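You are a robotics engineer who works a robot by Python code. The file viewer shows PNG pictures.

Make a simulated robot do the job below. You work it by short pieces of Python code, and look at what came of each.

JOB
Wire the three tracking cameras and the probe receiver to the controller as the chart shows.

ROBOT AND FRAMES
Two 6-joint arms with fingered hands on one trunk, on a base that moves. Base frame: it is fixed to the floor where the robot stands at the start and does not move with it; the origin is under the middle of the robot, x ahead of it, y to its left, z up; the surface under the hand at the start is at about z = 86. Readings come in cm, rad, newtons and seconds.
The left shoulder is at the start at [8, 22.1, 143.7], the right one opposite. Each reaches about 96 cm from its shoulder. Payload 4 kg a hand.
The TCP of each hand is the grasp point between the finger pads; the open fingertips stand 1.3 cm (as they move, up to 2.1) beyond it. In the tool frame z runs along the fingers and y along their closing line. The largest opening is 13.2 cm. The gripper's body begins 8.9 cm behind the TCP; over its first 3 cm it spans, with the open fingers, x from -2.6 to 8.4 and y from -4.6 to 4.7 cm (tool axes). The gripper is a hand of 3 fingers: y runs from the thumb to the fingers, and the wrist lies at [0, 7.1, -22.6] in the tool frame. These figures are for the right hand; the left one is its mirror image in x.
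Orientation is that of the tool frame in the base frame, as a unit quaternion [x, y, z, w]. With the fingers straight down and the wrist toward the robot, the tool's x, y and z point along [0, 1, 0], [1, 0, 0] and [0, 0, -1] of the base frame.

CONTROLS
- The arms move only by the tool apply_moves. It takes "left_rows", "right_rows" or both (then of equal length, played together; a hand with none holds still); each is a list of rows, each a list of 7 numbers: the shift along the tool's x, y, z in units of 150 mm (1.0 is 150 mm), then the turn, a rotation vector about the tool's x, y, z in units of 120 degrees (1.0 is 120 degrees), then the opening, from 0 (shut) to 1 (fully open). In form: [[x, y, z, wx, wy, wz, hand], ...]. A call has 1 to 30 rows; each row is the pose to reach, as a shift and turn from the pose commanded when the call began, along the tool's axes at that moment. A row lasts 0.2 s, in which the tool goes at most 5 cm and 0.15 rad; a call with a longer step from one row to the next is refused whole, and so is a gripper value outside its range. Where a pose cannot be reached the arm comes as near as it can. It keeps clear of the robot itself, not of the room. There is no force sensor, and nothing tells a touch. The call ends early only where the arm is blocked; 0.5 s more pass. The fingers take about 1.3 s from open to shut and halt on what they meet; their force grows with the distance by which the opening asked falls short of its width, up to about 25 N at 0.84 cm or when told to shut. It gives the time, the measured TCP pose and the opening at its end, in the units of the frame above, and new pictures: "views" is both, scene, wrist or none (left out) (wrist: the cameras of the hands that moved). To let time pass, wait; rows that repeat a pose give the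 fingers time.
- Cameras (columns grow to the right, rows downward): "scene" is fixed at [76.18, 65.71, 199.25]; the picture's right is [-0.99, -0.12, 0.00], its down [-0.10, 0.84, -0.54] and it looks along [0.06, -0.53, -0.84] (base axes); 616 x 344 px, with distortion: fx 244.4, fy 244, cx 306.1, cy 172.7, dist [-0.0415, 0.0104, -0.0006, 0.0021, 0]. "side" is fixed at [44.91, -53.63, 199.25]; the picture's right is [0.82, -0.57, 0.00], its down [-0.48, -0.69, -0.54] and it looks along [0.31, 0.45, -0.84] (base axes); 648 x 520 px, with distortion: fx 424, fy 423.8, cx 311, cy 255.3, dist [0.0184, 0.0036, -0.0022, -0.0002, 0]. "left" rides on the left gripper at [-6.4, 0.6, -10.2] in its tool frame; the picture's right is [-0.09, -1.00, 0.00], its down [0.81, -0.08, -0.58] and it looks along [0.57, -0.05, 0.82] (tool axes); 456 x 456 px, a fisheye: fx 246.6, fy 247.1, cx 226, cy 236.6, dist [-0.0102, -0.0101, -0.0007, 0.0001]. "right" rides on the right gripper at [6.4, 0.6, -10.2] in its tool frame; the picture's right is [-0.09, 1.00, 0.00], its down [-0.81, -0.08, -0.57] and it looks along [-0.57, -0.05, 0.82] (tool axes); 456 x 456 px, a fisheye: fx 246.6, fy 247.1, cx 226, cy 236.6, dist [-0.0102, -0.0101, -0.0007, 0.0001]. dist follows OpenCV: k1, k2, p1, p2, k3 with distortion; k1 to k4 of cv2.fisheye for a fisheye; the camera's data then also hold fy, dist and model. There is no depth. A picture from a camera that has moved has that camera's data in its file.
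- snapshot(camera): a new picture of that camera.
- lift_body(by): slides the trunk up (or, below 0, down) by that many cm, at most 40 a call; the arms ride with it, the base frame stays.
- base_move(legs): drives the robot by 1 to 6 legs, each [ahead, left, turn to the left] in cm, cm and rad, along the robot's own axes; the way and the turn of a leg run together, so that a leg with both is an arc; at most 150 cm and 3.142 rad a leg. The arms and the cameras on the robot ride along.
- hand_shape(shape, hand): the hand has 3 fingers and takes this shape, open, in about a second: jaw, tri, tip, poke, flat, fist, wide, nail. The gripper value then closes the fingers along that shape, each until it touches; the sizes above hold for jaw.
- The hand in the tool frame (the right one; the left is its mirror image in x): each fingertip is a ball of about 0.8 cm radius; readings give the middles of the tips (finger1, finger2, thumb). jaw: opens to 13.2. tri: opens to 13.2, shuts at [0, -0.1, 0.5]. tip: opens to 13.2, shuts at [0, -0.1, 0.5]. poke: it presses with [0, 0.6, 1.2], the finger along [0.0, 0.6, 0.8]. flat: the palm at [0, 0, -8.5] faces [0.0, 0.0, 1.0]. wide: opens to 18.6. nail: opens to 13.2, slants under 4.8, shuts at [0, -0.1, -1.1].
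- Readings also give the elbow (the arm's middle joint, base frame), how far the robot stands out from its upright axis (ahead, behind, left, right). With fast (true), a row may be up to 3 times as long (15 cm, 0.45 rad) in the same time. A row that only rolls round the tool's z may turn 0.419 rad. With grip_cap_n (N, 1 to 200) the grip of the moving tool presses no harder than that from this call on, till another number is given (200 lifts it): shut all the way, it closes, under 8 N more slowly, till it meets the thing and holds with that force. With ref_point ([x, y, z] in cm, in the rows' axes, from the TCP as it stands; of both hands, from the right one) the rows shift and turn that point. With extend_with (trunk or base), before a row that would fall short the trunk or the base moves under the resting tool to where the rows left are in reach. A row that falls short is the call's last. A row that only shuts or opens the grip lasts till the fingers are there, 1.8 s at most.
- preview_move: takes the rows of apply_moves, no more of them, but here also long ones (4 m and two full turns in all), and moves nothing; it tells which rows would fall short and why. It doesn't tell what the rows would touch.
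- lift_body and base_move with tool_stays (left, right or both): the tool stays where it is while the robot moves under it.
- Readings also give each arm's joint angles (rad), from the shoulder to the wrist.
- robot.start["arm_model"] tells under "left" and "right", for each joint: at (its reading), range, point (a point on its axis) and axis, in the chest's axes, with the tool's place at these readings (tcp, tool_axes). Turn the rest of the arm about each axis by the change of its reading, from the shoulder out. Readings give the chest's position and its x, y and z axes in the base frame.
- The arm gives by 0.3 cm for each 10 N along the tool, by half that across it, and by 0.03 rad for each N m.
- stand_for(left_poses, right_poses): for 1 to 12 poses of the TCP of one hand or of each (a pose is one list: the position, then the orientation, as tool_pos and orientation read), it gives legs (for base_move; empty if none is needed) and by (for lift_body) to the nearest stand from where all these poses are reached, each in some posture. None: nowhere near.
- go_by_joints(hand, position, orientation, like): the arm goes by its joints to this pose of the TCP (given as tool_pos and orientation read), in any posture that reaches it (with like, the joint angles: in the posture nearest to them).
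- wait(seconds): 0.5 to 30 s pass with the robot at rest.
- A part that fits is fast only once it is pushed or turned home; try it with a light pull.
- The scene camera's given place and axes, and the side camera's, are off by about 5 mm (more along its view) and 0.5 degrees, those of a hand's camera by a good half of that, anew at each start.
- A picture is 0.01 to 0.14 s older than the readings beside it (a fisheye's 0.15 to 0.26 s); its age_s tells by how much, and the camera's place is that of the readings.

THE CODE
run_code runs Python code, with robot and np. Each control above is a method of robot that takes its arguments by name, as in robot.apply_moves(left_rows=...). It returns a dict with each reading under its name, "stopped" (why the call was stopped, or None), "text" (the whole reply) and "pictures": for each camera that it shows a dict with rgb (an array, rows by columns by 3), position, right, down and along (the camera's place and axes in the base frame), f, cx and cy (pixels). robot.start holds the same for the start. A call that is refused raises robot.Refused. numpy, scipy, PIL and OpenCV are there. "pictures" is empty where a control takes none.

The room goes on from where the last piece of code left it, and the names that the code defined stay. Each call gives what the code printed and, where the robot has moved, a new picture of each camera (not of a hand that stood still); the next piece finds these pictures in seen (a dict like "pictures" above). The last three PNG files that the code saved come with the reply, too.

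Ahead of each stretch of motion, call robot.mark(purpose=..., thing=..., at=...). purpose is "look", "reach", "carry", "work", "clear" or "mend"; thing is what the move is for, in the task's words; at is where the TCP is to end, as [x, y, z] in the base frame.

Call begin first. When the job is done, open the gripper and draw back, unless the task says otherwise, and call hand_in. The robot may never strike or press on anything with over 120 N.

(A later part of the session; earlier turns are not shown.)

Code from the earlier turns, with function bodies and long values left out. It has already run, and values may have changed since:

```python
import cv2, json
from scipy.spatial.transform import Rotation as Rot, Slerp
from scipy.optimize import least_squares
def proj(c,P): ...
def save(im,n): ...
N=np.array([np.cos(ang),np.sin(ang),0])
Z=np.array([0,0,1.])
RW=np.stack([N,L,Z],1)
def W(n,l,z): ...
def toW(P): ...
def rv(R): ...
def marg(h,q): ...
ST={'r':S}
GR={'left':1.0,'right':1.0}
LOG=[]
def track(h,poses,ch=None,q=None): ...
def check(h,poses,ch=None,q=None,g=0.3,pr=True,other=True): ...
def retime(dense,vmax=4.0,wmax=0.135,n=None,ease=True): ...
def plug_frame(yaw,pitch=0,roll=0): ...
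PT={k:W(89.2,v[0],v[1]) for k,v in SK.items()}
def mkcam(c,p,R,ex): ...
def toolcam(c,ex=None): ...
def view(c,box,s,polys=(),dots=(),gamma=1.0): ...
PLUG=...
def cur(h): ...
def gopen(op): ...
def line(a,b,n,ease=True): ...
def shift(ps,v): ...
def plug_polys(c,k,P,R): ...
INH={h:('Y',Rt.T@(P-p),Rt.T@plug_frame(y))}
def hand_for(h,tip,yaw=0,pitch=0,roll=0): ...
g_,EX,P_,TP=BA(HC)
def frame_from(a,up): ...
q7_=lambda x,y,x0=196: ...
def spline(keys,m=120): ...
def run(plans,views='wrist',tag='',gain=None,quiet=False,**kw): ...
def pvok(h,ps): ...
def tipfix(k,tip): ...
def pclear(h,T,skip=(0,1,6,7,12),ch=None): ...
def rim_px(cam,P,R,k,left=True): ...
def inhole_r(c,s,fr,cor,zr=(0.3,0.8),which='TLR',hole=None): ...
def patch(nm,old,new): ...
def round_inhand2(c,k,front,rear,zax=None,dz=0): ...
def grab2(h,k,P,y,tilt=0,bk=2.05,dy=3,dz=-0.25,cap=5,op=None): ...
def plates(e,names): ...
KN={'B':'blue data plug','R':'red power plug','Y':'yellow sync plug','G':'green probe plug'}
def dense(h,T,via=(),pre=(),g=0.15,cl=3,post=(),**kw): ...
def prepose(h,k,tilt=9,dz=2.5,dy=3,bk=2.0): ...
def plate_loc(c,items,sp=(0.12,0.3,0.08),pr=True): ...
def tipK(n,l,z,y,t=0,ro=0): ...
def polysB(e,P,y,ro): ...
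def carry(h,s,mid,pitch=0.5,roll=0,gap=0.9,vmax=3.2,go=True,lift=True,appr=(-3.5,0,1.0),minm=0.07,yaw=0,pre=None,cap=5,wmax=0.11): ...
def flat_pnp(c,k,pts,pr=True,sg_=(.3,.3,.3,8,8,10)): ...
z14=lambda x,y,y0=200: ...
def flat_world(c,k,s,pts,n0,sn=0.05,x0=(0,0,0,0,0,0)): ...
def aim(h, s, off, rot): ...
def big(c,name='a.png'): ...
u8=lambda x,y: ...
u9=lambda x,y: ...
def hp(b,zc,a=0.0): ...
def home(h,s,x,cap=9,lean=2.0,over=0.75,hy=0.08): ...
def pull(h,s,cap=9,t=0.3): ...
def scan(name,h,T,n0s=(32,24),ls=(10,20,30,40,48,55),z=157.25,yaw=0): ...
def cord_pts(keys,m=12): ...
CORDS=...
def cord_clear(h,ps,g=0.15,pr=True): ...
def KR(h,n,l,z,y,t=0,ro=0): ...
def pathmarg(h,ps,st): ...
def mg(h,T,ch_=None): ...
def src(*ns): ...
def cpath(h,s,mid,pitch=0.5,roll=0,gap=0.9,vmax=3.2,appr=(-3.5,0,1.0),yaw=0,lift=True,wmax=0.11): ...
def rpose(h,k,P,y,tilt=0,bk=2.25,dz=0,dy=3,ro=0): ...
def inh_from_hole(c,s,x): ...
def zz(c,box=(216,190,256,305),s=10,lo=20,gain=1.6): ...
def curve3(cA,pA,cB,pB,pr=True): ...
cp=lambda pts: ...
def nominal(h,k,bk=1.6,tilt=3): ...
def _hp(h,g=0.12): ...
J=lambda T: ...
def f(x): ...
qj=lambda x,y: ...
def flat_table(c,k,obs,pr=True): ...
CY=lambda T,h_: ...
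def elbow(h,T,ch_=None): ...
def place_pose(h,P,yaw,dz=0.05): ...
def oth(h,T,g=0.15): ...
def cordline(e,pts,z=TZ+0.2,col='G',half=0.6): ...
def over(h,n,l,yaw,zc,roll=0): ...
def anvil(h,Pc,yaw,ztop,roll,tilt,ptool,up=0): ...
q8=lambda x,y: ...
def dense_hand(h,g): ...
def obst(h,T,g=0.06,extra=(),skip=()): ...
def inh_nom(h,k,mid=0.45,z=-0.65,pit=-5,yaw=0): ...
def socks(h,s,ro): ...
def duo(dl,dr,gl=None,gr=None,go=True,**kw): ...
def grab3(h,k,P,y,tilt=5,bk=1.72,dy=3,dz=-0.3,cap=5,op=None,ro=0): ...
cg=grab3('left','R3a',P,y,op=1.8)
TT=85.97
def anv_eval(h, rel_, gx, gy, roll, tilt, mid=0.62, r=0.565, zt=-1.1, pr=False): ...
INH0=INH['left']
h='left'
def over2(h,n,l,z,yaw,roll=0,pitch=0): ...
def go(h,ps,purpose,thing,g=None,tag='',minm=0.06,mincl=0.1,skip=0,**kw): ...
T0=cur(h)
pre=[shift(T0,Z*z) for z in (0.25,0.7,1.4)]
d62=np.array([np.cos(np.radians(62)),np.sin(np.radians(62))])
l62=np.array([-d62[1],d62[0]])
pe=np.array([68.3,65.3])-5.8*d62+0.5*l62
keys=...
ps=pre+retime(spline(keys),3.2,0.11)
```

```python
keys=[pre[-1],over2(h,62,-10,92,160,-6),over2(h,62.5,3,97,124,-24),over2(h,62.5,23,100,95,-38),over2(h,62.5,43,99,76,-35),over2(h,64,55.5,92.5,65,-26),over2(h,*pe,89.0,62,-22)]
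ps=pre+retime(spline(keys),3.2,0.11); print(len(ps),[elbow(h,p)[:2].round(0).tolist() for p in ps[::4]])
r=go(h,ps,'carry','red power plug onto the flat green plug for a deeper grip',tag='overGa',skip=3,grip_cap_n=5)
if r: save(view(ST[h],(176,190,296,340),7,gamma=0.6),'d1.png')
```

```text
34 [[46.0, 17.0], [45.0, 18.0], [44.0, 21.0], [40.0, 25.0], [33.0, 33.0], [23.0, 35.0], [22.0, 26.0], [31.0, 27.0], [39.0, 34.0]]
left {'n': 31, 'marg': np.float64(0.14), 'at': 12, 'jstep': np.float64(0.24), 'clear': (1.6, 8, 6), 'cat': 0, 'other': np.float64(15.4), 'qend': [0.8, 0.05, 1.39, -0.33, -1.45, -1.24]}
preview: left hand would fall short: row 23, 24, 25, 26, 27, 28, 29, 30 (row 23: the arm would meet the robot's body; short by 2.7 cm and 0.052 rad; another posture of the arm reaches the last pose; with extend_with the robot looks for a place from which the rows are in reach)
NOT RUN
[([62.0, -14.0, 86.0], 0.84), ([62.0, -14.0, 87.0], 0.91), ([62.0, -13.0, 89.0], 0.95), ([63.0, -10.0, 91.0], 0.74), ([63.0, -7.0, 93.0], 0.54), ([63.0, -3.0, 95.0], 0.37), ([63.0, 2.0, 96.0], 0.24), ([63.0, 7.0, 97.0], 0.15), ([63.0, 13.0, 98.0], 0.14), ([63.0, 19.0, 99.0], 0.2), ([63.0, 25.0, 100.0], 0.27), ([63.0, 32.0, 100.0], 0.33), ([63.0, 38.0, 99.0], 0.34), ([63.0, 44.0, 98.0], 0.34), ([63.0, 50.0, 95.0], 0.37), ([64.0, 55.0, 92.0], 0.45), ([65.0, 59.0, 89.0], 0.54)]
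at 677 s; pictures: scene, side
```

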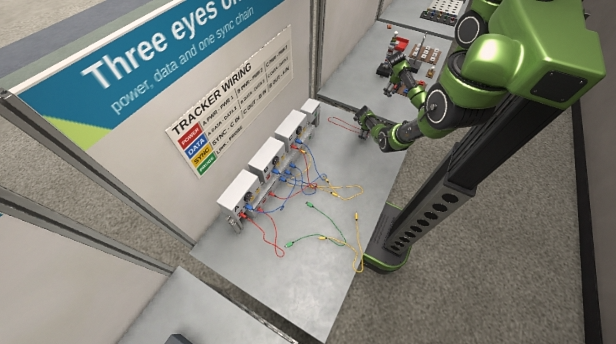

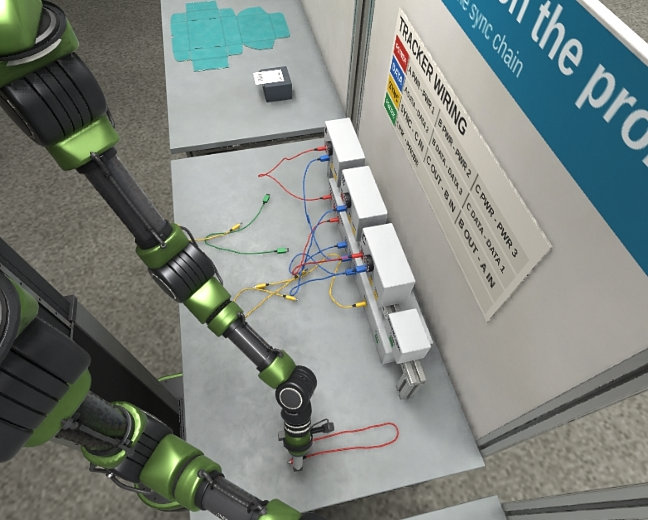

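```python
for n_,z_,ro in((65,97,-29),(66,97,-26),(65,96,-26),(67,98,-28)):
    keys=[pre[-1],over2(h,62.5,-10,91.5,160,-6),over2(h,n_-1,3,z_-1.5,124,-22),over2(h,n_,23,z_,95,ro-2),over2(h,n_,42,z_-0.5,76,ro+3),over2(h,64.6,55.5,91.8,65,-22),over2(h,*pe,89.0,62,-22)]
    ps=pre+retime(spline(keys),3.2,0.11); print(n_,z_,ro,[elbow(h,p)[:2].round(0).tolist() for p in ps[16:30:2]],check(h,ps[3:],pr=False)['marg']); pvok(h,ps)
```

```text
65 97 -29 [[34.0, 32.0], [30.0, 33.0], [27.0, 33.0], [26.0, 30.0], [28.0, 28.0], [31.0, 28.0], [34.0, 30.0]] 0.15
preview: every row is in reach
66 97 -26 [[35.0, 31.0], [31.0, 32.0], [29.0, 32.0], [29.0, 30.0], [30.0, 29.0], [32.0, 29.0], [35.0, 30.0]] 0.09
preview: every row is in reach
65 96 -26 [[34.0, 31.0], [31.0, 33.0], [28.0, 32.0], [28.0, 30.0], [29.0, 29.0], [32.0, 29.0], [35.0, 30.0]] 0.12
preview: every row is in reach
67 98 -28 [[35.0, 31.0], [31.0, 32.0], [29.0, 32.0], [29.0, 30.0], [31.0, 29.0], [33.0, 29.0], [35.0, 30.0]] 0.1
preview: every row is in reach
at 677 s; pictures: scene, side
```

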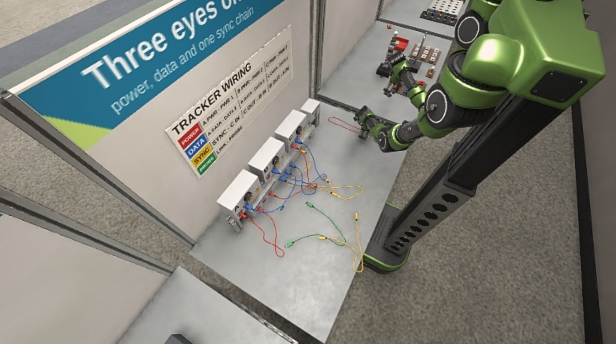

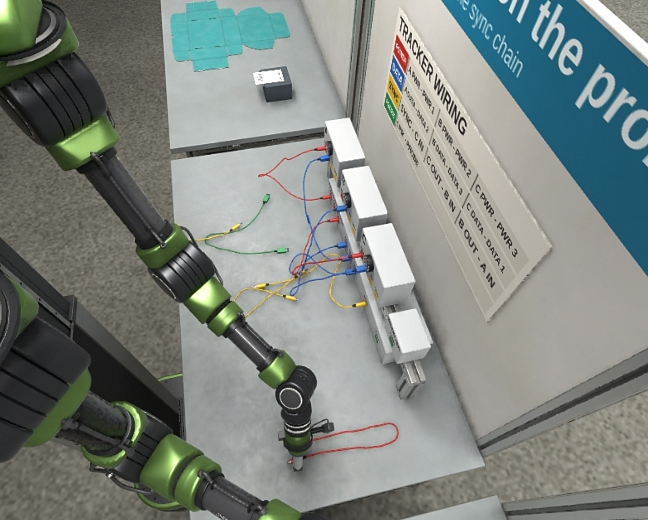

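```python
n_,z_,ro=65,96.5,-27.5
keys=[pre[-1],over2(h,62.5,-10,91.5,160,-6),over2(h,n_-1,3,z_-1.5,124,-22),over2(h,n_,23,z_,95,ro-2),over2(h,n_,42,z_-0.5,76,ro+3),over2(h,64.6,55.5,91.8,65,-22),over2(h,*pe,89.0,62,-22)]
ps=pre+retime(spline(keys),3.2,0.11)
r=go(h,ps,'carry','red power plug onto the flat green plug for a deeper grip',tag='overGa',skip=3,grip_cap_n=5)
if r: save(view(ST[h],(176,190,296,340),7,gamma=0.6),'d1.png')
```

```text
left {'n': 30, 'marg': np.float64(0.15), 'at': 18, 'jstep': np.float64(0.19), 'clear': (1.6, 8, 6), 'cat': 0, 'other': np.float64(15.4), 'qend': [0.8, 0.05, 1.39, -0.33, -1.45, -1.24]}
preview: every row is in reach
left W [65.36 59.79 88.26] err [ 0.09  0.01 -0.14] [ 0.1 -0.   0.1] open 0.7 [[-1.25, 1.25, -1.03], [1.2, 0.94, -1.08], [0.02, -1.2, -1.33]] t 685.5
at 686 s; pictures: scene, left, side, d1.png
```

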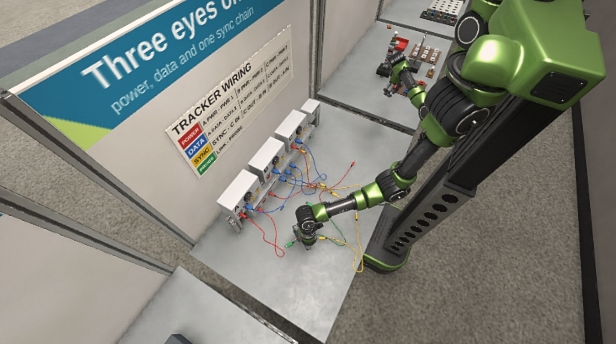

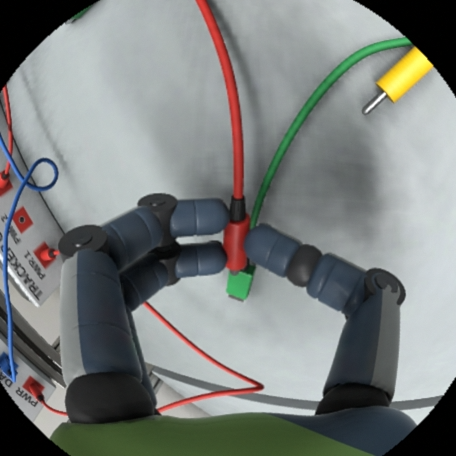

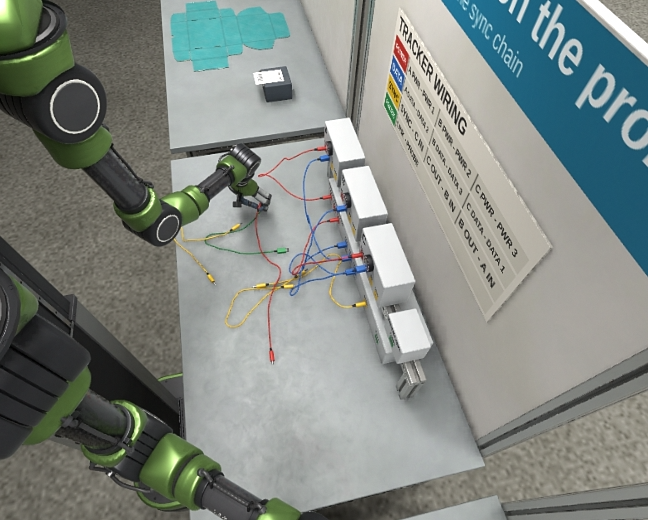

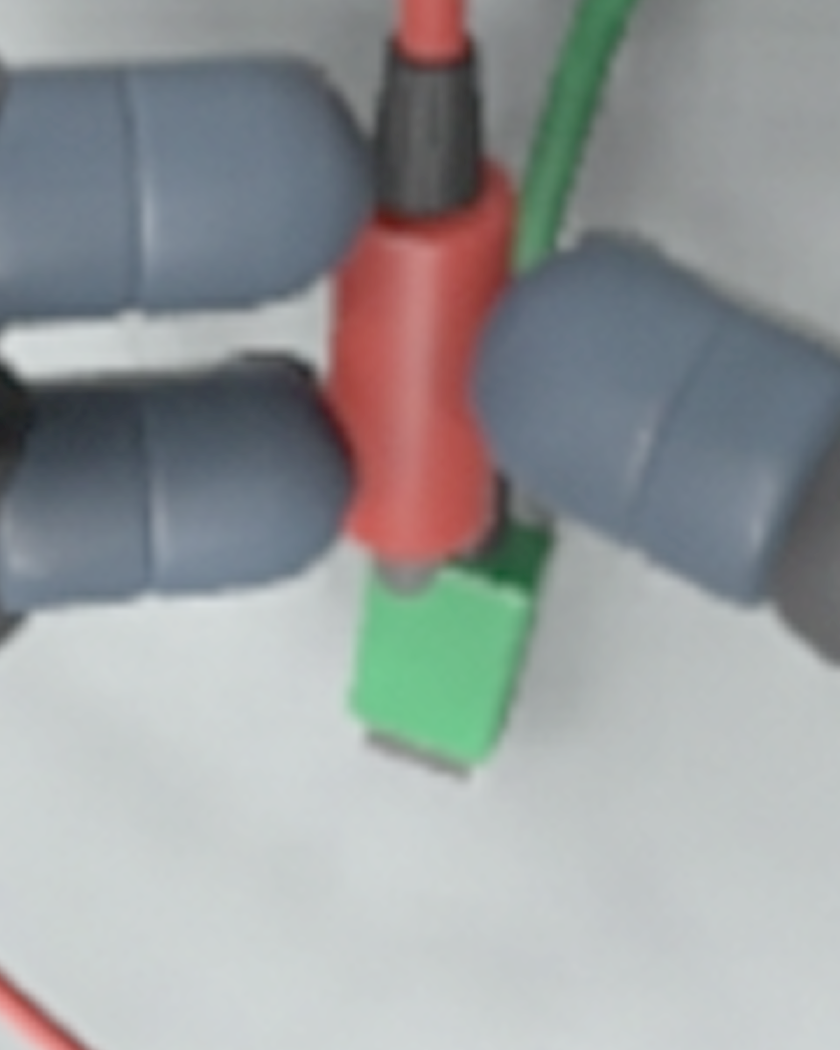

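```python
c=ST[h]; e=mkcam(c,*c['meas'],EX[h]); q=lambda x,y:np.array([176+x/7,190+y/7])
def fitG(e,obs,P0,y0):
    d=PLUG['G']; a=d['Lb']/2; w=d['w']/2-0.02; t=d['t']/2
    F={'rl':[-a,w,t],'rr':[-a,-w,t],'fl':[a,w,t],'fr':[a,-w,t],'pl':[a+d['pin'],d['pw']/2,d['pt']/2],'pr':[a+d['pin'],-d['pw']/2,d['pt']/2],'bl':[-a,w,-t],'br':[-a,-w,-t]}
    X=np.array([F[k] for k in obs]); U=np.array(list(obs.values()))
    f=lambda x:(W(x[0],x[1],TT+t+x[3]),plug_frame(x[2]))
    o=least_squares(lambda x:np.r_[(proj(e,X@f(x)[1].T+f(x)[0])-U).ravel()/0.4,x[3]/0.03],[*P0,y0,0]); print('G at',o.x.round(2),'res',(o.fun*0.4).round(1)); return o.x[:2],o.x[2]
Gp,Gy=fitG(e,{'rl':q(531,600),'fl':q(485,766),'fr':q(348,712),'pl':q(468,779),'pr':q(362,742),'bl':q(555,535)},(68.3,65.3),62)
def on_anvil(h,Gp,Gy,gx=0.3,gy=-0.52):
    s=1 if h=='left' else -1; d=np.array([np.cos(np.radians(Gy)),np.sin(np.radians(Gy))]); lf=np.array([-d[1],d[0]]); return np.array(Gp)-gx*d-gy*s*lf
pc_=on_anvil(h,Gp,Gy); print(pc_)
INH[h]=(INH[h][0],INH[h][1]+[0,0,0.07],INH[h][2])
Ts=over2(h,*pc_,TT+0.82+0.565+0.03,Gy,-22); print(toW(Ts[0]),toW(Ts[1][:,2]))
```

```text
G at [68.   65.15 58.67  0.02] res [-0.4 -0.  -0.3 -0.7  0.7 -0.1 -0.2  0.1  0.4 -0.2  0.   0.7  0.3]
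[67.3997001  65.16574472]
[67.47578375 64.53762432 86.8410783 ] [ 0.36242474 -0.12185836 -0.92401236]
at 686 s; pictures: none, as the robot has not moved
```

```python
T0=cur(h); ps=retime(spline([T0,shift(Ts,W(-0.5,-0.8,0.9)),shift(Ts,Z*0.3),Ts]),1.6)
print(len(ps)); r=go(h,ps,'carry','red power plug onto the flat green plug for a deeper grip',tag='seat',mincl=-0.5,grip_cap_n=5,gain=0)
def Gpolys(e,Gp,Gy): return plug_polys(e,'G',W(*Gp,TT+0.41),plug_frame(Gy))
def showG(name='d1.png'):
    c=ST[h]; e=mkcam(c,*c['meas'],EX[h]); save(np.hstack([view(c,(196,200,266,305),7,gamma=0.6),view(c,(196,200,266,305),7,gamma=0.6,polys=Gpolys(e,Gp,Gy)+plug_polys(toolcam(c),*INH[h]))]),name)
showG()
```

```text
6
left {'n': 6, 'marg': np.float64(0.57), 'at': 0, 'jstep': np.float64(0.07), 'clear': (0.4, 8, 12), 'cat': 5, 'other': np.float64(34.7), 'qend': [0.84, 0.21, 1.14, -0.34, -1.33, -1.3]}
preview: every row is in reach
left W [67.25 64.49 86.97] err [-0.23 -0.04  0.13] [-0.1  0.1 -0. ] open 0.75 [[-1.25, 1.25, -1.03], [1.2, 0.94, -1.08], [0.02, -1.2, -1.33]] t 687.2
at 688 s; pictures: scene, left, side, d1.png
```

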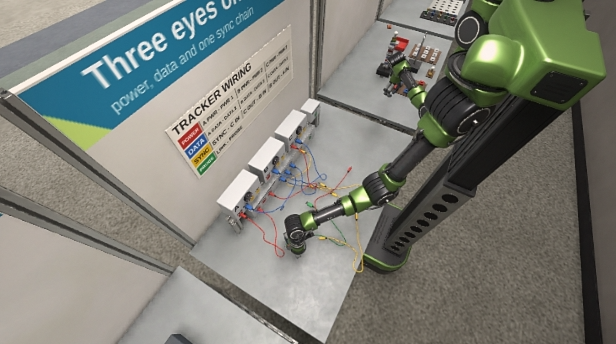

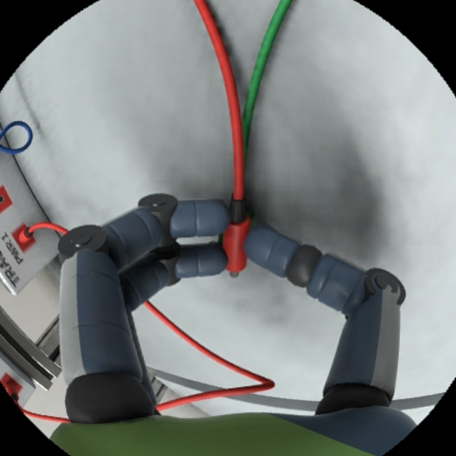

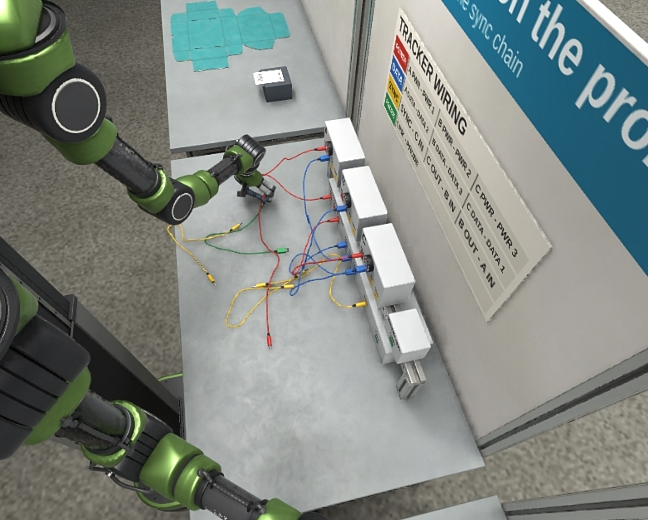

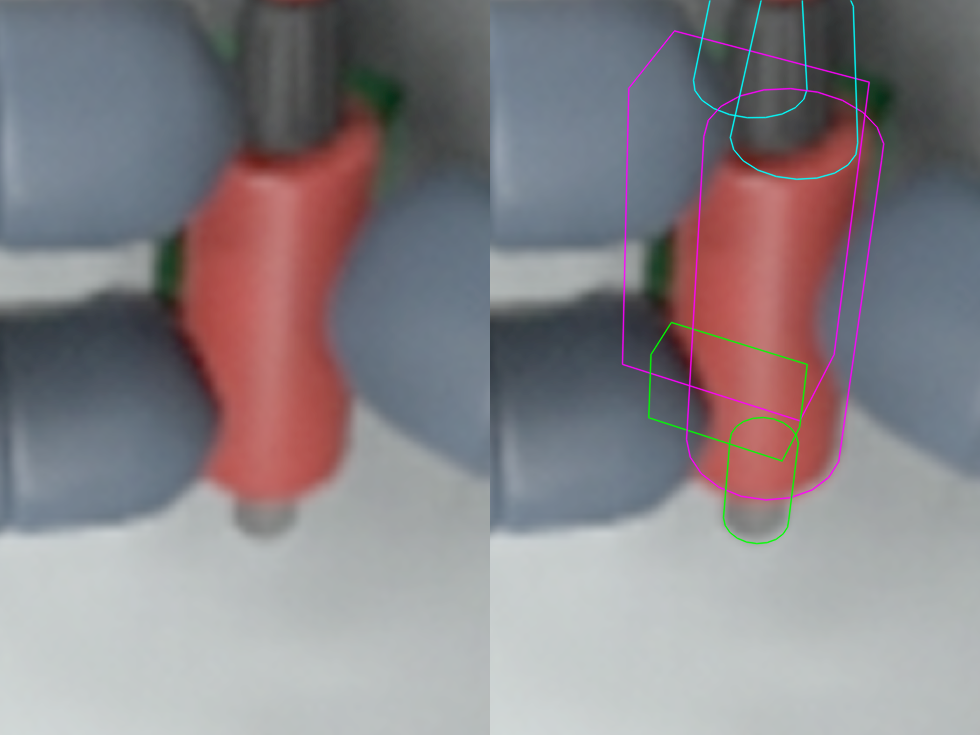

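```python
def deepen(h,pc,yaw,tilt=11,roll=-22,mid=0.62,zt=-1.1,op=1.22,cap=7,up=0,shut=True):
    s=1 if h=='left' else -1; T0=cur(h); Tf=anvil(h,W(*pc,0),yaw,TT+0.82,roll*s,tilt,(mid*s,-0.05,zt),up)
    print('move',toW(Tf[0]-T0[0]).round(2),'tool',(T0[1].T@(Tf[0]-T0[0])).round(2),'turn',np.degrees(T0[1].T@rv(Tf[1]@T0[1].T)).round(1))
    robot.mark(purpose='reach',thing='deeper grip on the '+KN[INH[h][0]],at=Tf[0].tolist())
    r=run({h:([T0]+line(T0,Tf,3),gopen(op))},tag='loose',gain=0,grip_cap_n=cap); cd=ST[h]
    if shut and not r['bad']: r=run({h:([Tf]*3,0)},tag='shut',grip_cap_n=cap,gain=0)
    save(np.hstack([view(x,(196,200,266,305),7,gamma=0.6) for x in (cd,ST[h])]),'d1.png'); return ST[h]
cg=deepen(h,pc_,Gy)
```

```text
move [ 0.14  0.03 -0.58] tool [ 0.04 -0.12  0.58] turn [ 0.1  6.2 -2.5]
left W [67.49 64.53 86.32] err [-0.13 -0.04  0.05] [-0.2  0.1 -0.1] open 1.25  t 689.6
left W [67.5  64.5  86.27] err [-0.11 -0.07  0.01] [-0.3  0.1 -0.2] open 0.92 [[-1.14, 1.23, -1.14], [1.23, 1.14, -1.23], [0.06, -1.16, -1.35]] t 690.9
at 691 s; pictures: scene, left, side, d1.png
```

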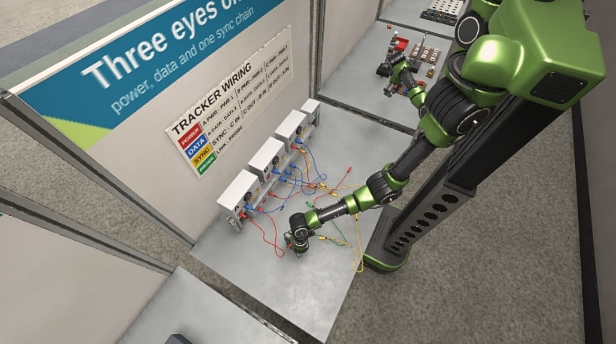

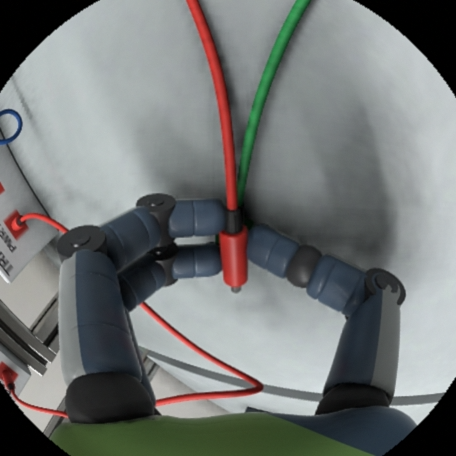

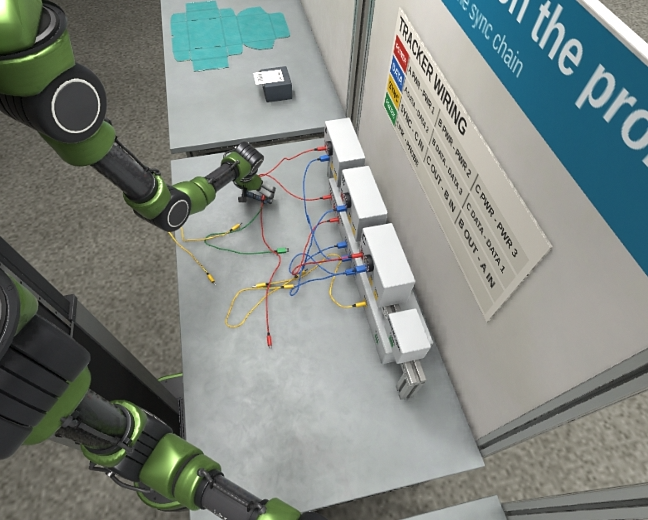

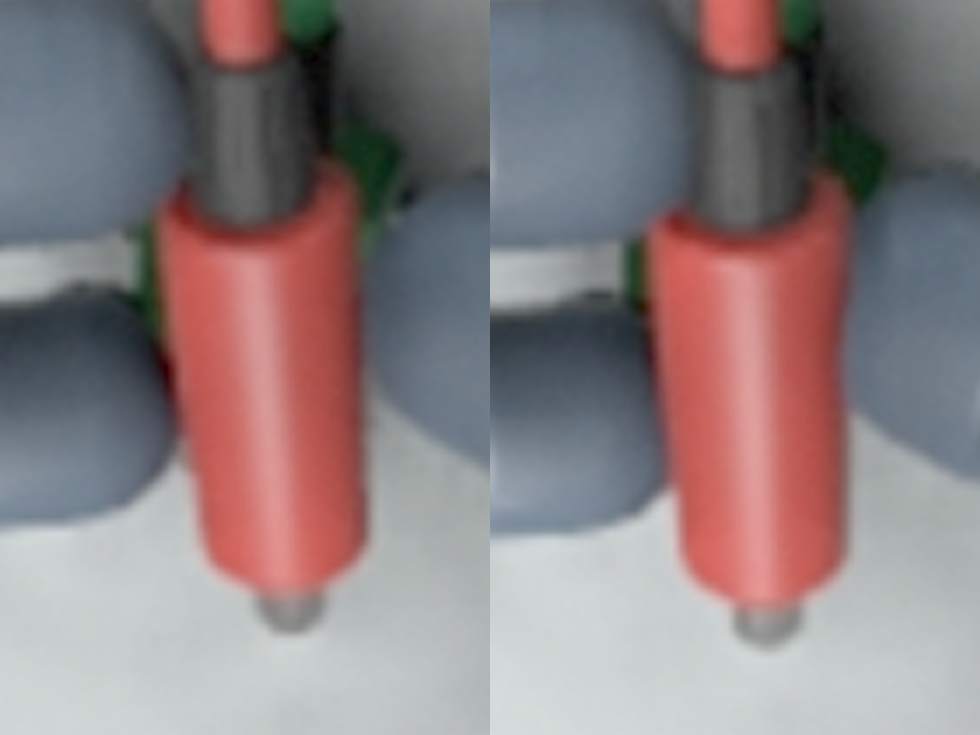

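```python
for dz in(0.65,0.82): I=round_inhand2(cg,'R',q7_(766,603),q7_(748,245),dz=dz)
c0=LOG[412]; c0.setdefault('meas',c0['tool']); print(c0['tips'],LOG[414]['tips'],LOG[419]['tips'])
save(np.hstack([view(x,(196,200,266,305),7,gamma=0.6) for x in (LOG[412],LOG[414],cg)]),'d1.png')
```

```text
len 3.36 mid [ 0.99 -0.23 -1.1 ] front [ 2.32 -0.45 -0.94] dir [ 0.98  -0.162  0.118]
len 3.27 mid [ 0.81 -0.21 -1.31] front [ 2.14 -0.43 -1.15] dir [ 0.98  -0.162  0.118]
[[-1.18  1.47 -1.06]
 [ 1.11  1.15 -1.08]
 [ 0.03 -1.12 -1.36]] [[-1.16  1.37 -1.09]
 [ 1.25  1.05 -1.09]
 [ 0.04 -1.08 -1.2 ]] [[-1.16  1.37 -1.09]
 [ 1.27  1.04 -1.18]
 [ 0.04 -1.08 -1.2 ]]
at 691 s; pictures: d1.png
```

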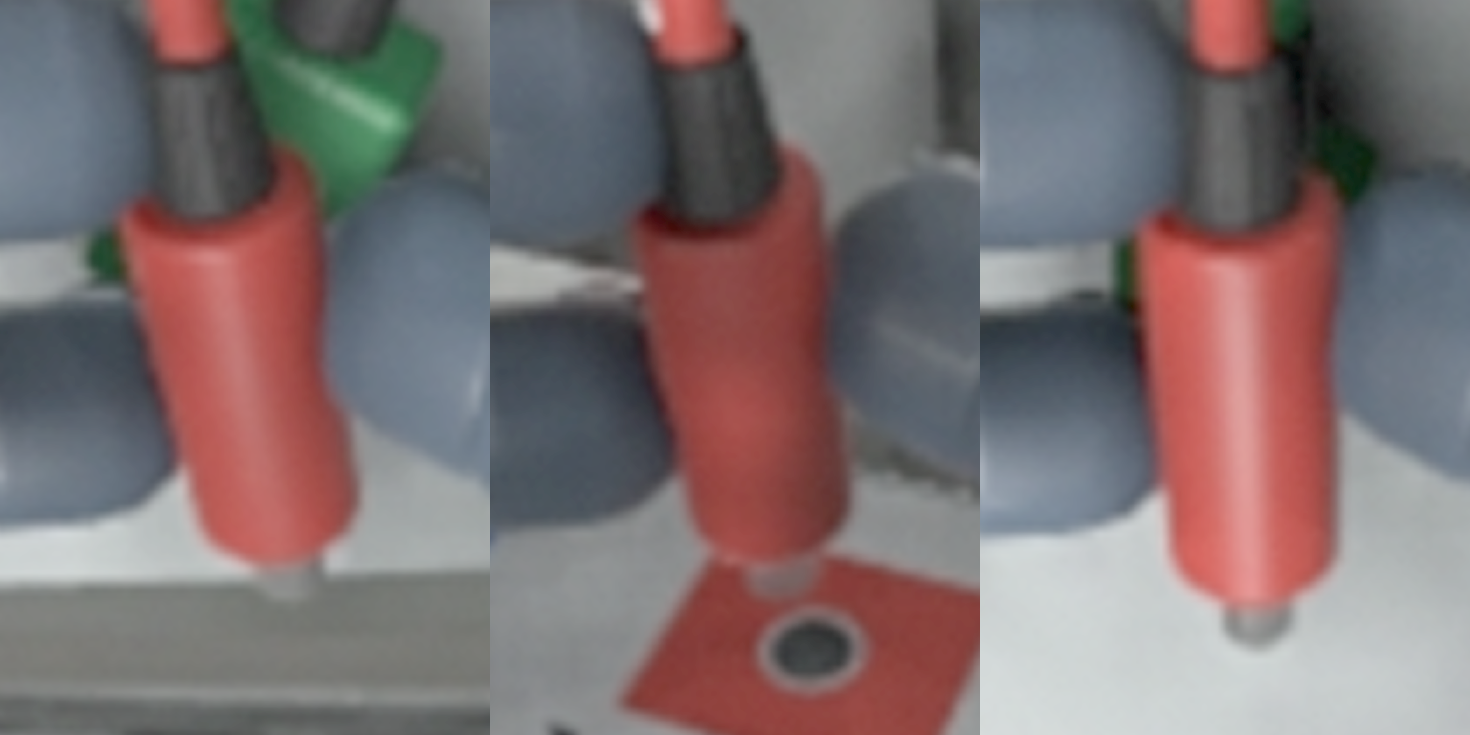

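```python
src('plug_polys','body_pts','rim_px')
def pose_t(h,x): # mid x,y,z, yaw(to thumb), tilt (nose away from palm)
    s=1 if h=='left' else -1; d=np.array([s*np.cos(np.radians(x[3]))*np.cos(np.radians(x[4])),-np.sin(np.radians(x[3]))*np.cos(np.radians(x[4])),np.sin(np.radians(x[4]))])
    return np.array([x[0]*s,x[1],x[2]]),frame_from(d,np.array([0,0,-1.]))
def feats_r(t,k,P,R):
    d=PLUG[k]; a=d['Lb']/2; th=np.linspace(0,2*np.pi,73); circ=lambda x,r:proj(t,P+x*R[:,0]+r*(np.outer(np.cos(th),R[:,1])+np.outer(np.sin(th),R[:,2])))
    F=circ(a-0.03,d['t']/2-0.01); Rr=circ(-a,d['t']/2); f=F[F[:,1].argmax()]
    rear=proj(t,P-a*R[:,0]+0.33*R[:,2]); tipc=proj(t,P+(a+d['pin']-d['pw']/2)*R[:,0]); 
    return dict(front=f,rear=rear,tip=tipc,wr=Rr[:,0].max()-Rr[:,0].min(),wf=F[:,0].max()-F[:,0].min())
t=toolcam(cg); zz7=lambda u:((np.array(u)-[196,200])*7).round(0)
for x in[(0.72,-0.15,-1.12,12,4),(0.62,-0.15,-1.1,8,11),(0.7,-0.15,-1.3,8,0),(0.6,-0.15,-1.4,8,0),(0.8,-0.15,-1.2,8,0),(0.75,-0.15,-1.25,8,-4),(0.54,-0.18,-0.68,2.5,5)]:
    f=feats_r(t,'R',*pose_t(h,x)); print(x,zz7(f['front']),zz7(f['rear']),zz7(f['tip']),round(f['wr']*7),round(f['wf']*7))
```

```text
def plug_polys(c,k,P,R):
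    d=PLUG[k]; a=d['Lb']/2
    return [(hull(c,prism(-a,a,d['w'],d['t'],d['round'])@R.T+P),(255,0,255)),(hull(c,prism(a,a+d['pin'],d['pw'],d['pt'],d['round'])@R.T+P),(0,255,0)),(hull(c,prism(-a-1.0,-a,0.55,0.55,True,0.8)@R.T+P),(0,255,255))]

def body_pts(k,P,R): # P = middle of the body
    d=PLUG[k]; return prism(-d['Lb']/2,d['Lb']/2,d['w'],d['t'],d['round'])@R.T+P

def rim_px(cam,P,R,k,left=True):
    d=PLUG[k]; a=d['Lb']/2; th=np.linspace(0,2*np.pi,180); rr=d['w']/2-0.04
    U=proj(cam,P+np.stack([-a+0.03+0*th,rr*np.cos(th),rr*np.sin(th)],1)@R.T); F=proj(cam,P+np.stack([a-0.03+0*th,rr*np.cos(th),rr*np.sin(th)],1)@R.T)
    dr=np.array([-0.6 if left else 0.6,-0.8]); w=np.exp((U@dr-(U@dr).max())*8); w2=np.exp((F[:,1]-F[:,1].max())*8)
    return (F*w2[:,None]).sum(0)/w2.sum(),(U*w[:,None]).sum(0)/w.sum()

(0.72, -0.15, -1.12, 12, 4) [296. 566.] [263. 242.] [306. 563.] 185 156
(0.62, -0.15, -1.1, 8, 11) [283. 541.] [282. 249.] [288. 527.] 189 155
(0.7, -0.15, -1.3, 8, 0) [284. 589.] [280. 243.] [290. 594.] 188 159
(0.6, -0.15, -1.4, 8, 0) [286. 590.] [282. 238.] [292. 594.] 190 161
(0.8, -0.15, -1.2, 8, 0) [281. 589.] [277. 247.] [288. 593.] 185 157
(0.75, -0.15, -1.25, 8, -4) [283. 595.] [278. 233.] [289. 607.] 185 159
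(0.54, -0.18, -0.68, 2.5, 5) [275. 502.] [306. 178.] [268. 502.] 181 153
at 691 s; pictures: none, as the robot has not moved
```

```python
def fit_hand(c,k,front,rear,x0,tipy=None,pr=True,sz=0.12):
    h=c['name']; t=toolcam(c); fr,re=q7_(*front),q7_(*rear)
    def res(x):
        f=feats_r(t,k,*pose_t(h,x)); return np.r_[(f['front']-fr)/[0.6,0.4],(f['rear']-re)/[0.5,0.4],(x[2]-x0[2])/sz,(x[0]-x0[0])/0.4,(x[4]-x0[4])/20]
    x=least_squares(res,np.array(x0,float),x_scale=[.1,.1,.1,2,2],diff_step=1e-3).x
    if pr: print('in hand: mid %.2f y %.2f z %.2f yaw %.1f tilt %.1f'%tuple(x))
    return x
xh=fit_hand(cg,'R',(276,603),(258,245),(0.75,-0.05,-1.3,9,0))
Pt,Rp=pose_t(h,xh); pg,Rg=cg['meas']; Pw=pg+Rg@Pt; dw=Rg@Rp[:,0]; print(toW(Pw).round(2),'pitch',np.degrees(np.arcsin(dw[2])).round(1))
def regrip_pose(h,T,xa,xb):
    Pa,Ra=pose_t(h,xa); Pb,Rb=pose_t(h,xb); R=T[1]@Ra@Rb.T; return T[0]+T[1]@Pa-R@Pb,R
def ballsG(h,T,Gp,Gy,op=0.0):
    s=1 if h=='left' else -1; Rg=plug_frame(Gy); G=W(*Gp,TT+0.41); out={}
    for n,(p,rad) in {'th':((0,-1.3-op,-1.3),0.87),'ff':((1.2*s,1.2+op,-1.1),0.8),'rf':((-1.2*s,1.25+op,-1.1),0.8)}.items():
        X=T[0]+T[1]@np.array(p); u=Rg.T@(X-G); d=np.linalg.norm(np.maximum(0,np.abs(u)-[1.325,0.75,0.41]))-rad; t=np.clip(u[0],-2.4,-1.325); out[n]=(round(float(min(d,np.linalg.norm(u-[t,0,0])-rad-0.3)),2),round(float(X[2]-rad-TT),2))
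    return out
Gp2=np.array(Gp)+0.16*np.array([-np.sin(np.radians(Gy)),np.cos(np.radians(Gy))])
print('now',ballsG(h,cg['meas'],Gp2,Gy))
for tl in(8,11):
    Tn=regrip_pose(h,cg['meas'],xh,(0.7,xh[1],-1.12,xh[3],tl)); print(tl,toW(Tn[0]-pg).round(2),ballsG(h,Tn,Gp2,Gy))
```

```text
in hand: mid 0.79 y -0.07 z -1.30 yaw 9.6 tilt -3.3
[67.26 65.27 87.57] pitch 9.2
now {'th': (0.01, 0.12), 'ff': (0.34, 1.16), 'rf': (0.36, 0.76)}
8 [0.09 0.3  0.1 ] {'th': (0.06, 0.21), 'ff': (0.57, 1.39), 'rf': (0.13, 0.58)}
11 [0.12 0.36 0.09] {'th': (0.05, 0.19), 'ff': (0.58, 1.4), 'rf': (0.05, 0.48)}
at 691 s; pictures: none, as the robot has not moved
```

```python
def regrip(h,Tn,op=1.3,cap=7,what=None,n=3):
    T0=cur(h); robot.mark(purpose='reach',thing=what or 'firmer grip on the '+KN[INH[h][0]],at=Tn[0].tolist())
    r=run({h:([T0]+line(T0,Tn,n),gopen(op))},tag='loose',gain=0,grip_cap_n=cap); cd=ST[h]
    if not r['bad']: r=run({h:([Tn]*3,0)},tag='shut',grip_cap_n=cap,gain=0)
    save(np.hstack([view(x,(196,200,266,305),7,gamma=0.6) for x in (cd,ST[h])]),'d1.png'); return ST[h]
Tn=regrip_pose(h,cur(h),xh,(0.72,xh[1]+0.05,-1.14,xh[3],9)); print(toW(Tn[0]-cur(h)[0]).round(2))
cg=regrip(h,Tn)
```

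```text
[0.06 0.33 0.06]
left W [67.54 64.73 86.45] err [-0.13 -0.17  0.13] [-0.2  0.1 -0. ] open 1.41  t 692.6
left W [67.56 64.75 86.42] err [-0.11 -0.15  0.1 ] [-0.3  0.  -0.1] open 0.84 [[-1.11, 1.3, -1.0], [1.28, 1.07, -1.15], [0.03, -1.17, -1.25]] t 694.8
at 695 s; pictures: scene, left, side, d1.png
```

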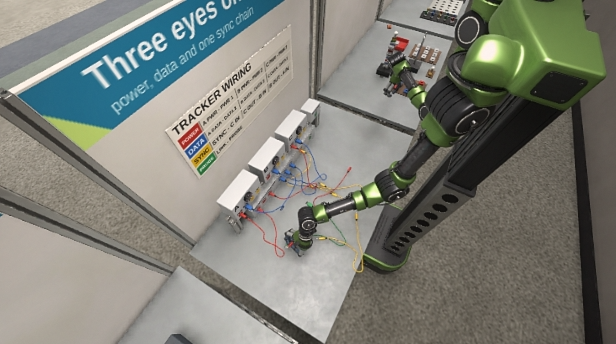

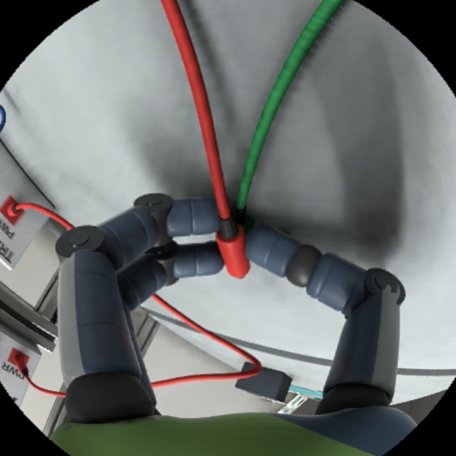

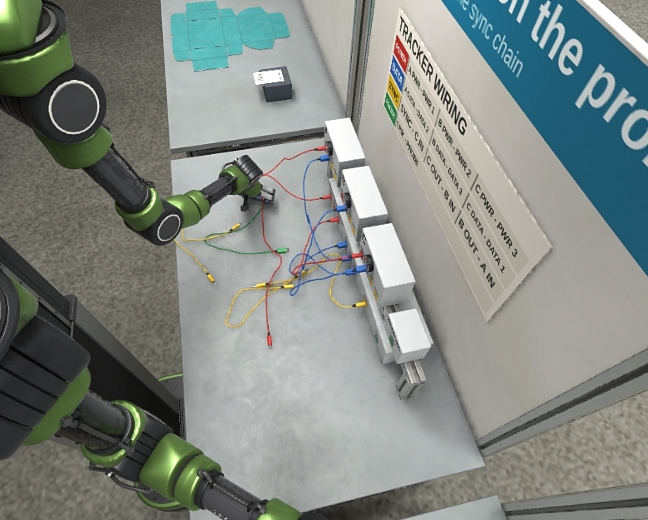

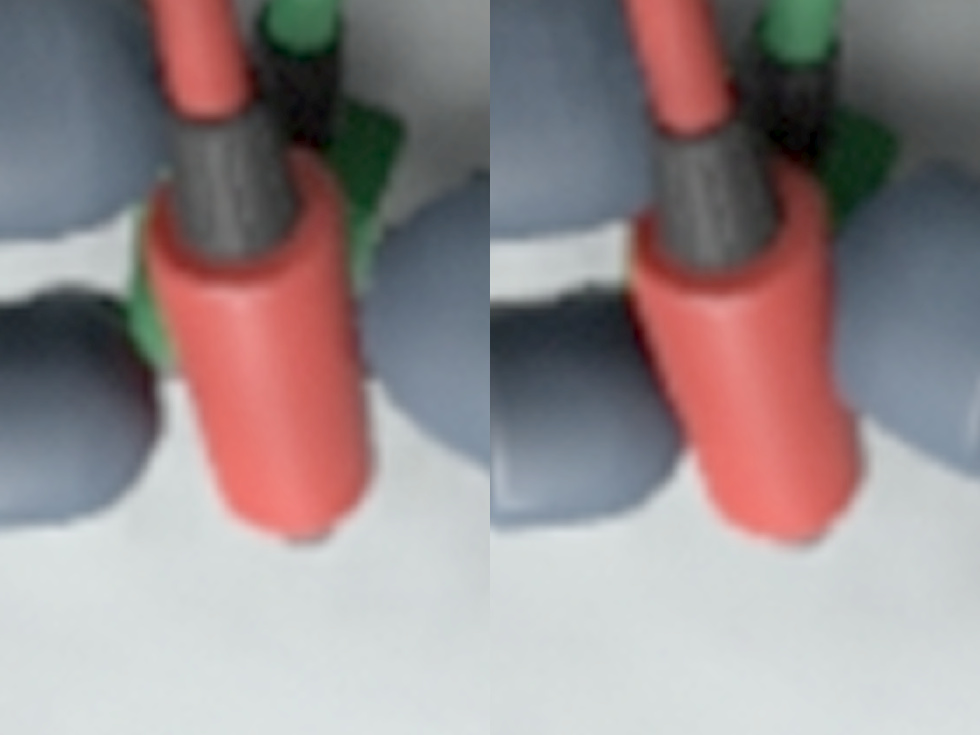

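```python
xh=fit_hand(cg,'R',(305,543),(222,283),(0.72,-0.1,-1.12,13,19))
Pt,Rp=pose_t(h,xh); INH[h]=('R',Pt,Rp); pg,Rg=cg['meas']; Pw=pg+Rg@Pt; dw=Rg@Rp[:,0]; print(toW(Pw).round(2),'pitch',np.degrees(np.arcsin(dw[2])).round(1),ballsG(h,cg['meas'],Gp2,Gy))
save(view(cg,(196,200,266,305),7,gamma=0.6,polys=plug_polys(toolcam(cg),*INH[h])),'d1.png')
for ro in(-10,-5,0,5,10):
  for pit in(0,-3):
    T=hand_for(h,PT['P2']+0.85*N,0,pit,ro); print(ro,pit,obst(h,T),'lean %.0f'%np.degrees(np.arcsin(T[1][:,2]@N)),toW(T[1][:,2]).round(2),round(mg(h,T),2))
print(toW(CORDS['B3'])[::6].round(1))
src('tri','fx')
```

```text
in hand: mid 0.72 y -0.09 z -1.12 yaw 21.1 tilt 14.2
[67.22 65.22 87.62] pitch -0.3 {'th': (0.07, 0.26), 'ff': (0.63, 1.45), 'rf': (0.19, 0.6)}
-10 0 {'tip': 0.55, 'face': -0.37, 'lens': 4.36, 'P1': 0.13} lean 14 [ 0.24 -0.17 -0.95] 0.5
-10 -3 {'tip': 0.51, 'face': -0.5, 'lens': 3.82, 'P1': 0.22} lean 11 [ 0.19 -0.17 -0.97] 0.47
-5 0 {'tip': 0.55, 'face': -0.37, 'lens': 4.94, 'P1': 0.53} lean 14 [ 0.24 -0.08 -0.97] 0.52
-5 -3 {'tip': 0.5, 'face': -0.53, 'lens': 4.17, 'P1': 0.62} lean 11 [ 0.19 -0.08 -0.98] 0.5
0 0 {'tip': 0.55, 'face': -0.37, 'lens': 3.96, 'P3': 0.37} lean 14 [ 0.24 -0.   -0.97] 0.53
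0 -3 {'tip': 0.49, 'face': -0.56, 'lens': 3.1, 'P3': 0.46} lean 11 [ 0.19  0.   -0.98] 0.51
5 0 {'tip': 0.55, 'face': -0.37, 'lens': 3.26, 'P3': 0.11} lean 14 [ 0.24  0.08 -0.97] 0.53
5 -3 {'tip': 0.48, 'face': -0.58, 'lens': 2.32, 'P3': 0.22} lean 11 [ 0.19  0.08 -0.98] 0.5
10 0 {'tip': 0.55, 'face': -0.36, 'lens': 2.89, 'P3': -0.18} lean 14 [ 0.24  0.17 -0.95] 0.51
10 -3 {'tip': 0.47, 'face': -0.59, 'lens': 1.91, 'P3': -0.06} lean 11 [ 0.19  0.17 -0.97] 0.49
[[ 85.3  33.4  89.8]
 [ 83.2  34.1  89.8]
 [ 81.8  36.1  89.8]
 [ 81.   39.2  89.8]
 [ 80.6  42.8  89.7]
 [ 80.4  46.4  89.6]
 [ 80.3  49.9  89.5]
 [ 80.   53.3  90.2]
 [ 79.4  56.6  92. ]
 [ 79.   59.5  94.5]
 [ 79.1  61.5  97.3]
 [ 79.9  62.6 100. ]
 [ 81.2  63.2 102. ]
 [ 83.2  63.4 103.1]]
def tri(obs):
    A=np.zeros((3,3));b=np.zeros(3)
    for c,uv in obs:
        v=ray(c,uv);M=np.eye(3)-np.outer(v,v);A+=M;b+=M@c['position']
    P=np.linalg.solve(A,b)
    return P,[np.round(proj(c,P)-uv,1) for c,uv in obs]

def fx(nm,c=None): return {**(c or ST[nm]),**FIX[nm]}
at 695 s; pictures: d1.png
```

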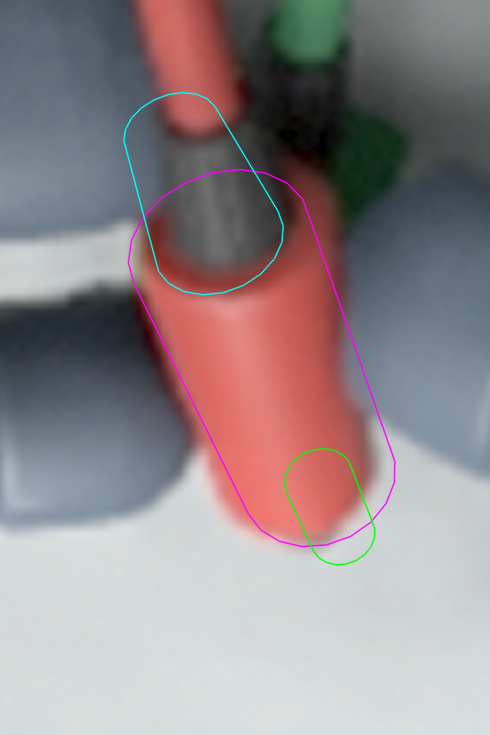

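```python
def fit_outline(c,k,pts,x0,tip=None,sz=0.1,show=True,rear=None):
    h=c['name']; t=toolcam(c); U=np.array([q7_(*p) for p in pts]); d=PLUG[k]; a=d['Lb']/2; r_=d['t']/2
    th=np.linspace(0,2*np.pi,49)[:-1]; ring=lambda x,r:np.stack([x+0*th,r*np.cos(th),r*np.sin(th)],1)
    B=np.vstack([ring(-a,r_-0.05),ring(-a+0.05,r_),ring(a-0.05,r_),ring(a,r_-0.05)])
    def res(x):
        P,R=pose_t(h,x); H=cv2.convexHull((proj(t,B@R.T+P)*50).astype(np.float32)); o=[cv2.pointPolygonTest(H,tuple((u*50).astype(float)),True)/50/0.35 for u in U]
        if tip is not None: o+=list((proj(t,P+R[:,0]*(a+d['pin']-d['pw']/2))-tipfix(k,q7_(*tip)))/0.5)
        if rear is not None: o+=list((proj(t,P-a*R[:,0]+0.33*R[:,2])-q7_(*rear))/[1.0,0.6])
        return np.r_[o,(x[2]-x0[2])/sz,(x[4]-x0[4])/30]
    o=least_squares(res,np.array(x0,float),x_scale=[.1,.1,.1,2,2],diff_step=None,jac='3-point' if False else lambda x:np.stack([(res(x+e)-res(x-e))/(2*e.sum()) for e in np.diag([.01,.01,.01,.2,.2])],1)); x=o.x
    print('in hand: mid %.2f y %.2f z %.2f yaw %.1f tilt %.1f'%tuple(x),'res',(o.fun*0.35).round(1))
    if show: save(view(c,(196,200,266,305),7,gamma=0.6,polys=plug_polys(t,k,*pose_t(h,x))),'d2.png')
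    return x
xh=fit_outline(cg,'R',[(143,262),(175,370),(205,470),(225,515),(265,538),(300,542),(340,520),(372,465),(343,260),(338,205),(310,160)],(0.72,-0.1,-1.12,13,19),tip=(312,548))
INH[h]=('R',*pose_t(h,xh)); pg,Rg=cg['meas']; Pw=pg+Rg@INH[h][1]; dw=Rg@INH[h][2][:,0]; print(toW(Pw).round(2),'pitch',np.degrees(np.arcsin(dw[2])).round(1))
for ro in(-8,-4,0,4):
    T=hand_for(h,PT['P2']+0.85*N,0,0,ro); print(ro,obst(h,T),'lean %.0f'%np.degrees(np.arcsin(T[1][:,2]@N)),toW(T[1][:,2]).round(2),round(mg(h,T),2))
```

```text
in hand: mid 0.35 y 0.01 z -1.43 yaw 14.6 tilt 13.2 res [-0.5 -0.4 -0.2 -0.1 -0.1 -0.5  0.3  0.2 -0.1 -0.6 -0.2 -0.9  0.4 -1.1
 -0.1]
[67.01 64.8  87.78] pitch 3.4
-8 {'tip': -0.04, 'face': -0.23, 'lens': 4.32, 'P1': -0.01} lean 13 [ 0.23 -0.14 -0.96] 0.45
-4 {'tip': -0.04, 'face': -0.23, 'lens': 3.32, 'P1': 0.3} lean 13 [ 0.23 -0.07 -0.97] 0.46
0 {'tip': -0.04, 'face': -0.23, 'lens': 2.47, 'P3': 0.25} lean 13 [ 0.23  0.   -0.97] 0.47
4 {'tip': -0.04, 'face': -0.22, 'lens': 1.82, 'P3': 0.04} lean 13 [ 0.23  0.07 -0.97] 0.46
at 695 s; pictures: d2.png
```

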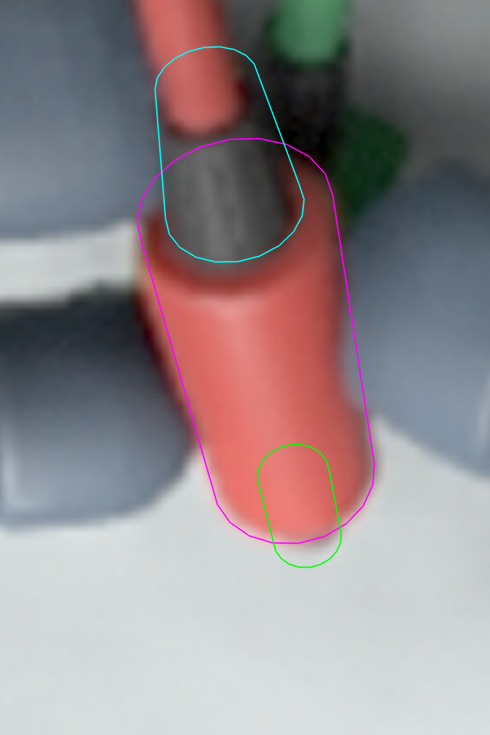

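```python
def fit_outline(c,k,pts,x0,tip=None,sz=0.08,show=True,rear=None,blur=0.55,boot=None):
    h=c['name']; t=toolcam(c); U=np.array([q7_(*p) for p in pts]); d=PLUG[k]; a=d['Lb']/2; r_=d['t']/2
    th=np.linspace(0,2*np.pi,49)[:-1]; ring=lambda x,r:np.stack([x+0*th,r*np.cos(th),r*np.sin(th)],1)
    B=np.vstack([ring(-a,r_-0.05),ring(-a+0.05,r_),ring(a-0.05,r_),ring(a,r_-0.05)])
    def res(x):
        P,R=pose_t(h,x); H=cv2.convexHull((proj(t,B@R.T+P)*50).astype(np.float32)); o=[(cv2.pointPolygonTest(H,tuple((u*50).astype(float)),True)/50+blur)/0.35 for u in U]
        if tip is not None: o+=list((proj(t,P+R[:,0]*(a+d['pin']-d['pw']/2))-tipfix(k,q7_(*tip)))/0.4)
        if rear is not None: o+=list((proj(t,P-a*R[:,0]+0.33*R[:,2])-q7_(*rear))/[1.5,0.6])
        return np.r_[o,(x[2]-x0[2])/sz,(x[4]-x0[4])/30]
    o=least_squares(res,np.array(x0,float),x_scale=[.1,.1,.1,2,2],jac=lambda x:np.stack([(res(x+e)-res(x-e))/(2*e.sum()) for e in np.diag([.01,.01,.01,.2,.2])],1)); x=o.x
    print('in hand: mid %.2f y %.2f z %.2f yaw %.1f tilt %.1f'%tuple(x),'res',(o.fun*0.35).round(1))
    if show: save(view(c,(196,200,266,305),7,gamma=0.6,polys=plug_polys(t,k,*pose_t(h,x))),'d2.png')
    return x
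xh=fit_outline(cg,'R',[(143,262),(175,370),(205,470),(225,515),(265,538),(300,542),(340,520),(372,465),(343,260),(338,205),(310,160)],(0.72,-0.1,-1.15,13,19),tip=(312,548),rear=(222,283))
INH[h]=('R',*pose_t(h,xh)); pg,Rg=cg['meas']; Pw=pg+Rg@INH[h][1]; dw=Rg@INH[h][2][:,0]; print(toW(Pw).round(2),'pitch',np.degrees(np.arcsin(dw[2])).round(1))
for ro in(-8,-4,0,4):
    T=hand_for(h,PT['P2']+0.85*N,0,0,ro); print(ro,obst(h,T),'lean %.0f'%np.degrees(np.arcsin(T[1][:,2]@N)),toW(T[1][:,2]).round(2),round(mg(h,T),2))
```

```text
in hand: mid 0.51 y -0.03 z -1.28 yaw 14.6 tilt 15.1 res [-0.1 -0.1 -0.1 -0.1 -0.  -0.3  0.6  0.7  0.4 -0.2 -1.2 -1.1 -0.3  0.6
 -1.3 -0.6 -0. ]
[67.11 64.98 87.7 ] pitch 1.6
-8 {'tip': 0.15, 'face': 0.09, 'lens': 4.69, 'P1': 0.08} lean 15 [ 0.26 -0.13 -0.96] 0.49
-4 {'tip': 0.15, 'face': 0.09, 'lens': 3.99, 'P1': 0.4} lean 15 [ 0.26 -0.07 -0.96] 0.5
0 {'tip': 0.15, 'face': 0.09, 'lens': 3.22, 'P3': 0.31} lean 15 [ 0.26  0.   -0.97] 0.5
4 {'tip': 0.15, 'face': 0.09, 'lens': 2.63, 'P3': 0.1} lean 15 [ 0.26  0.07 -0.96] 0.5
at 695 s; pictures: d2.png
```

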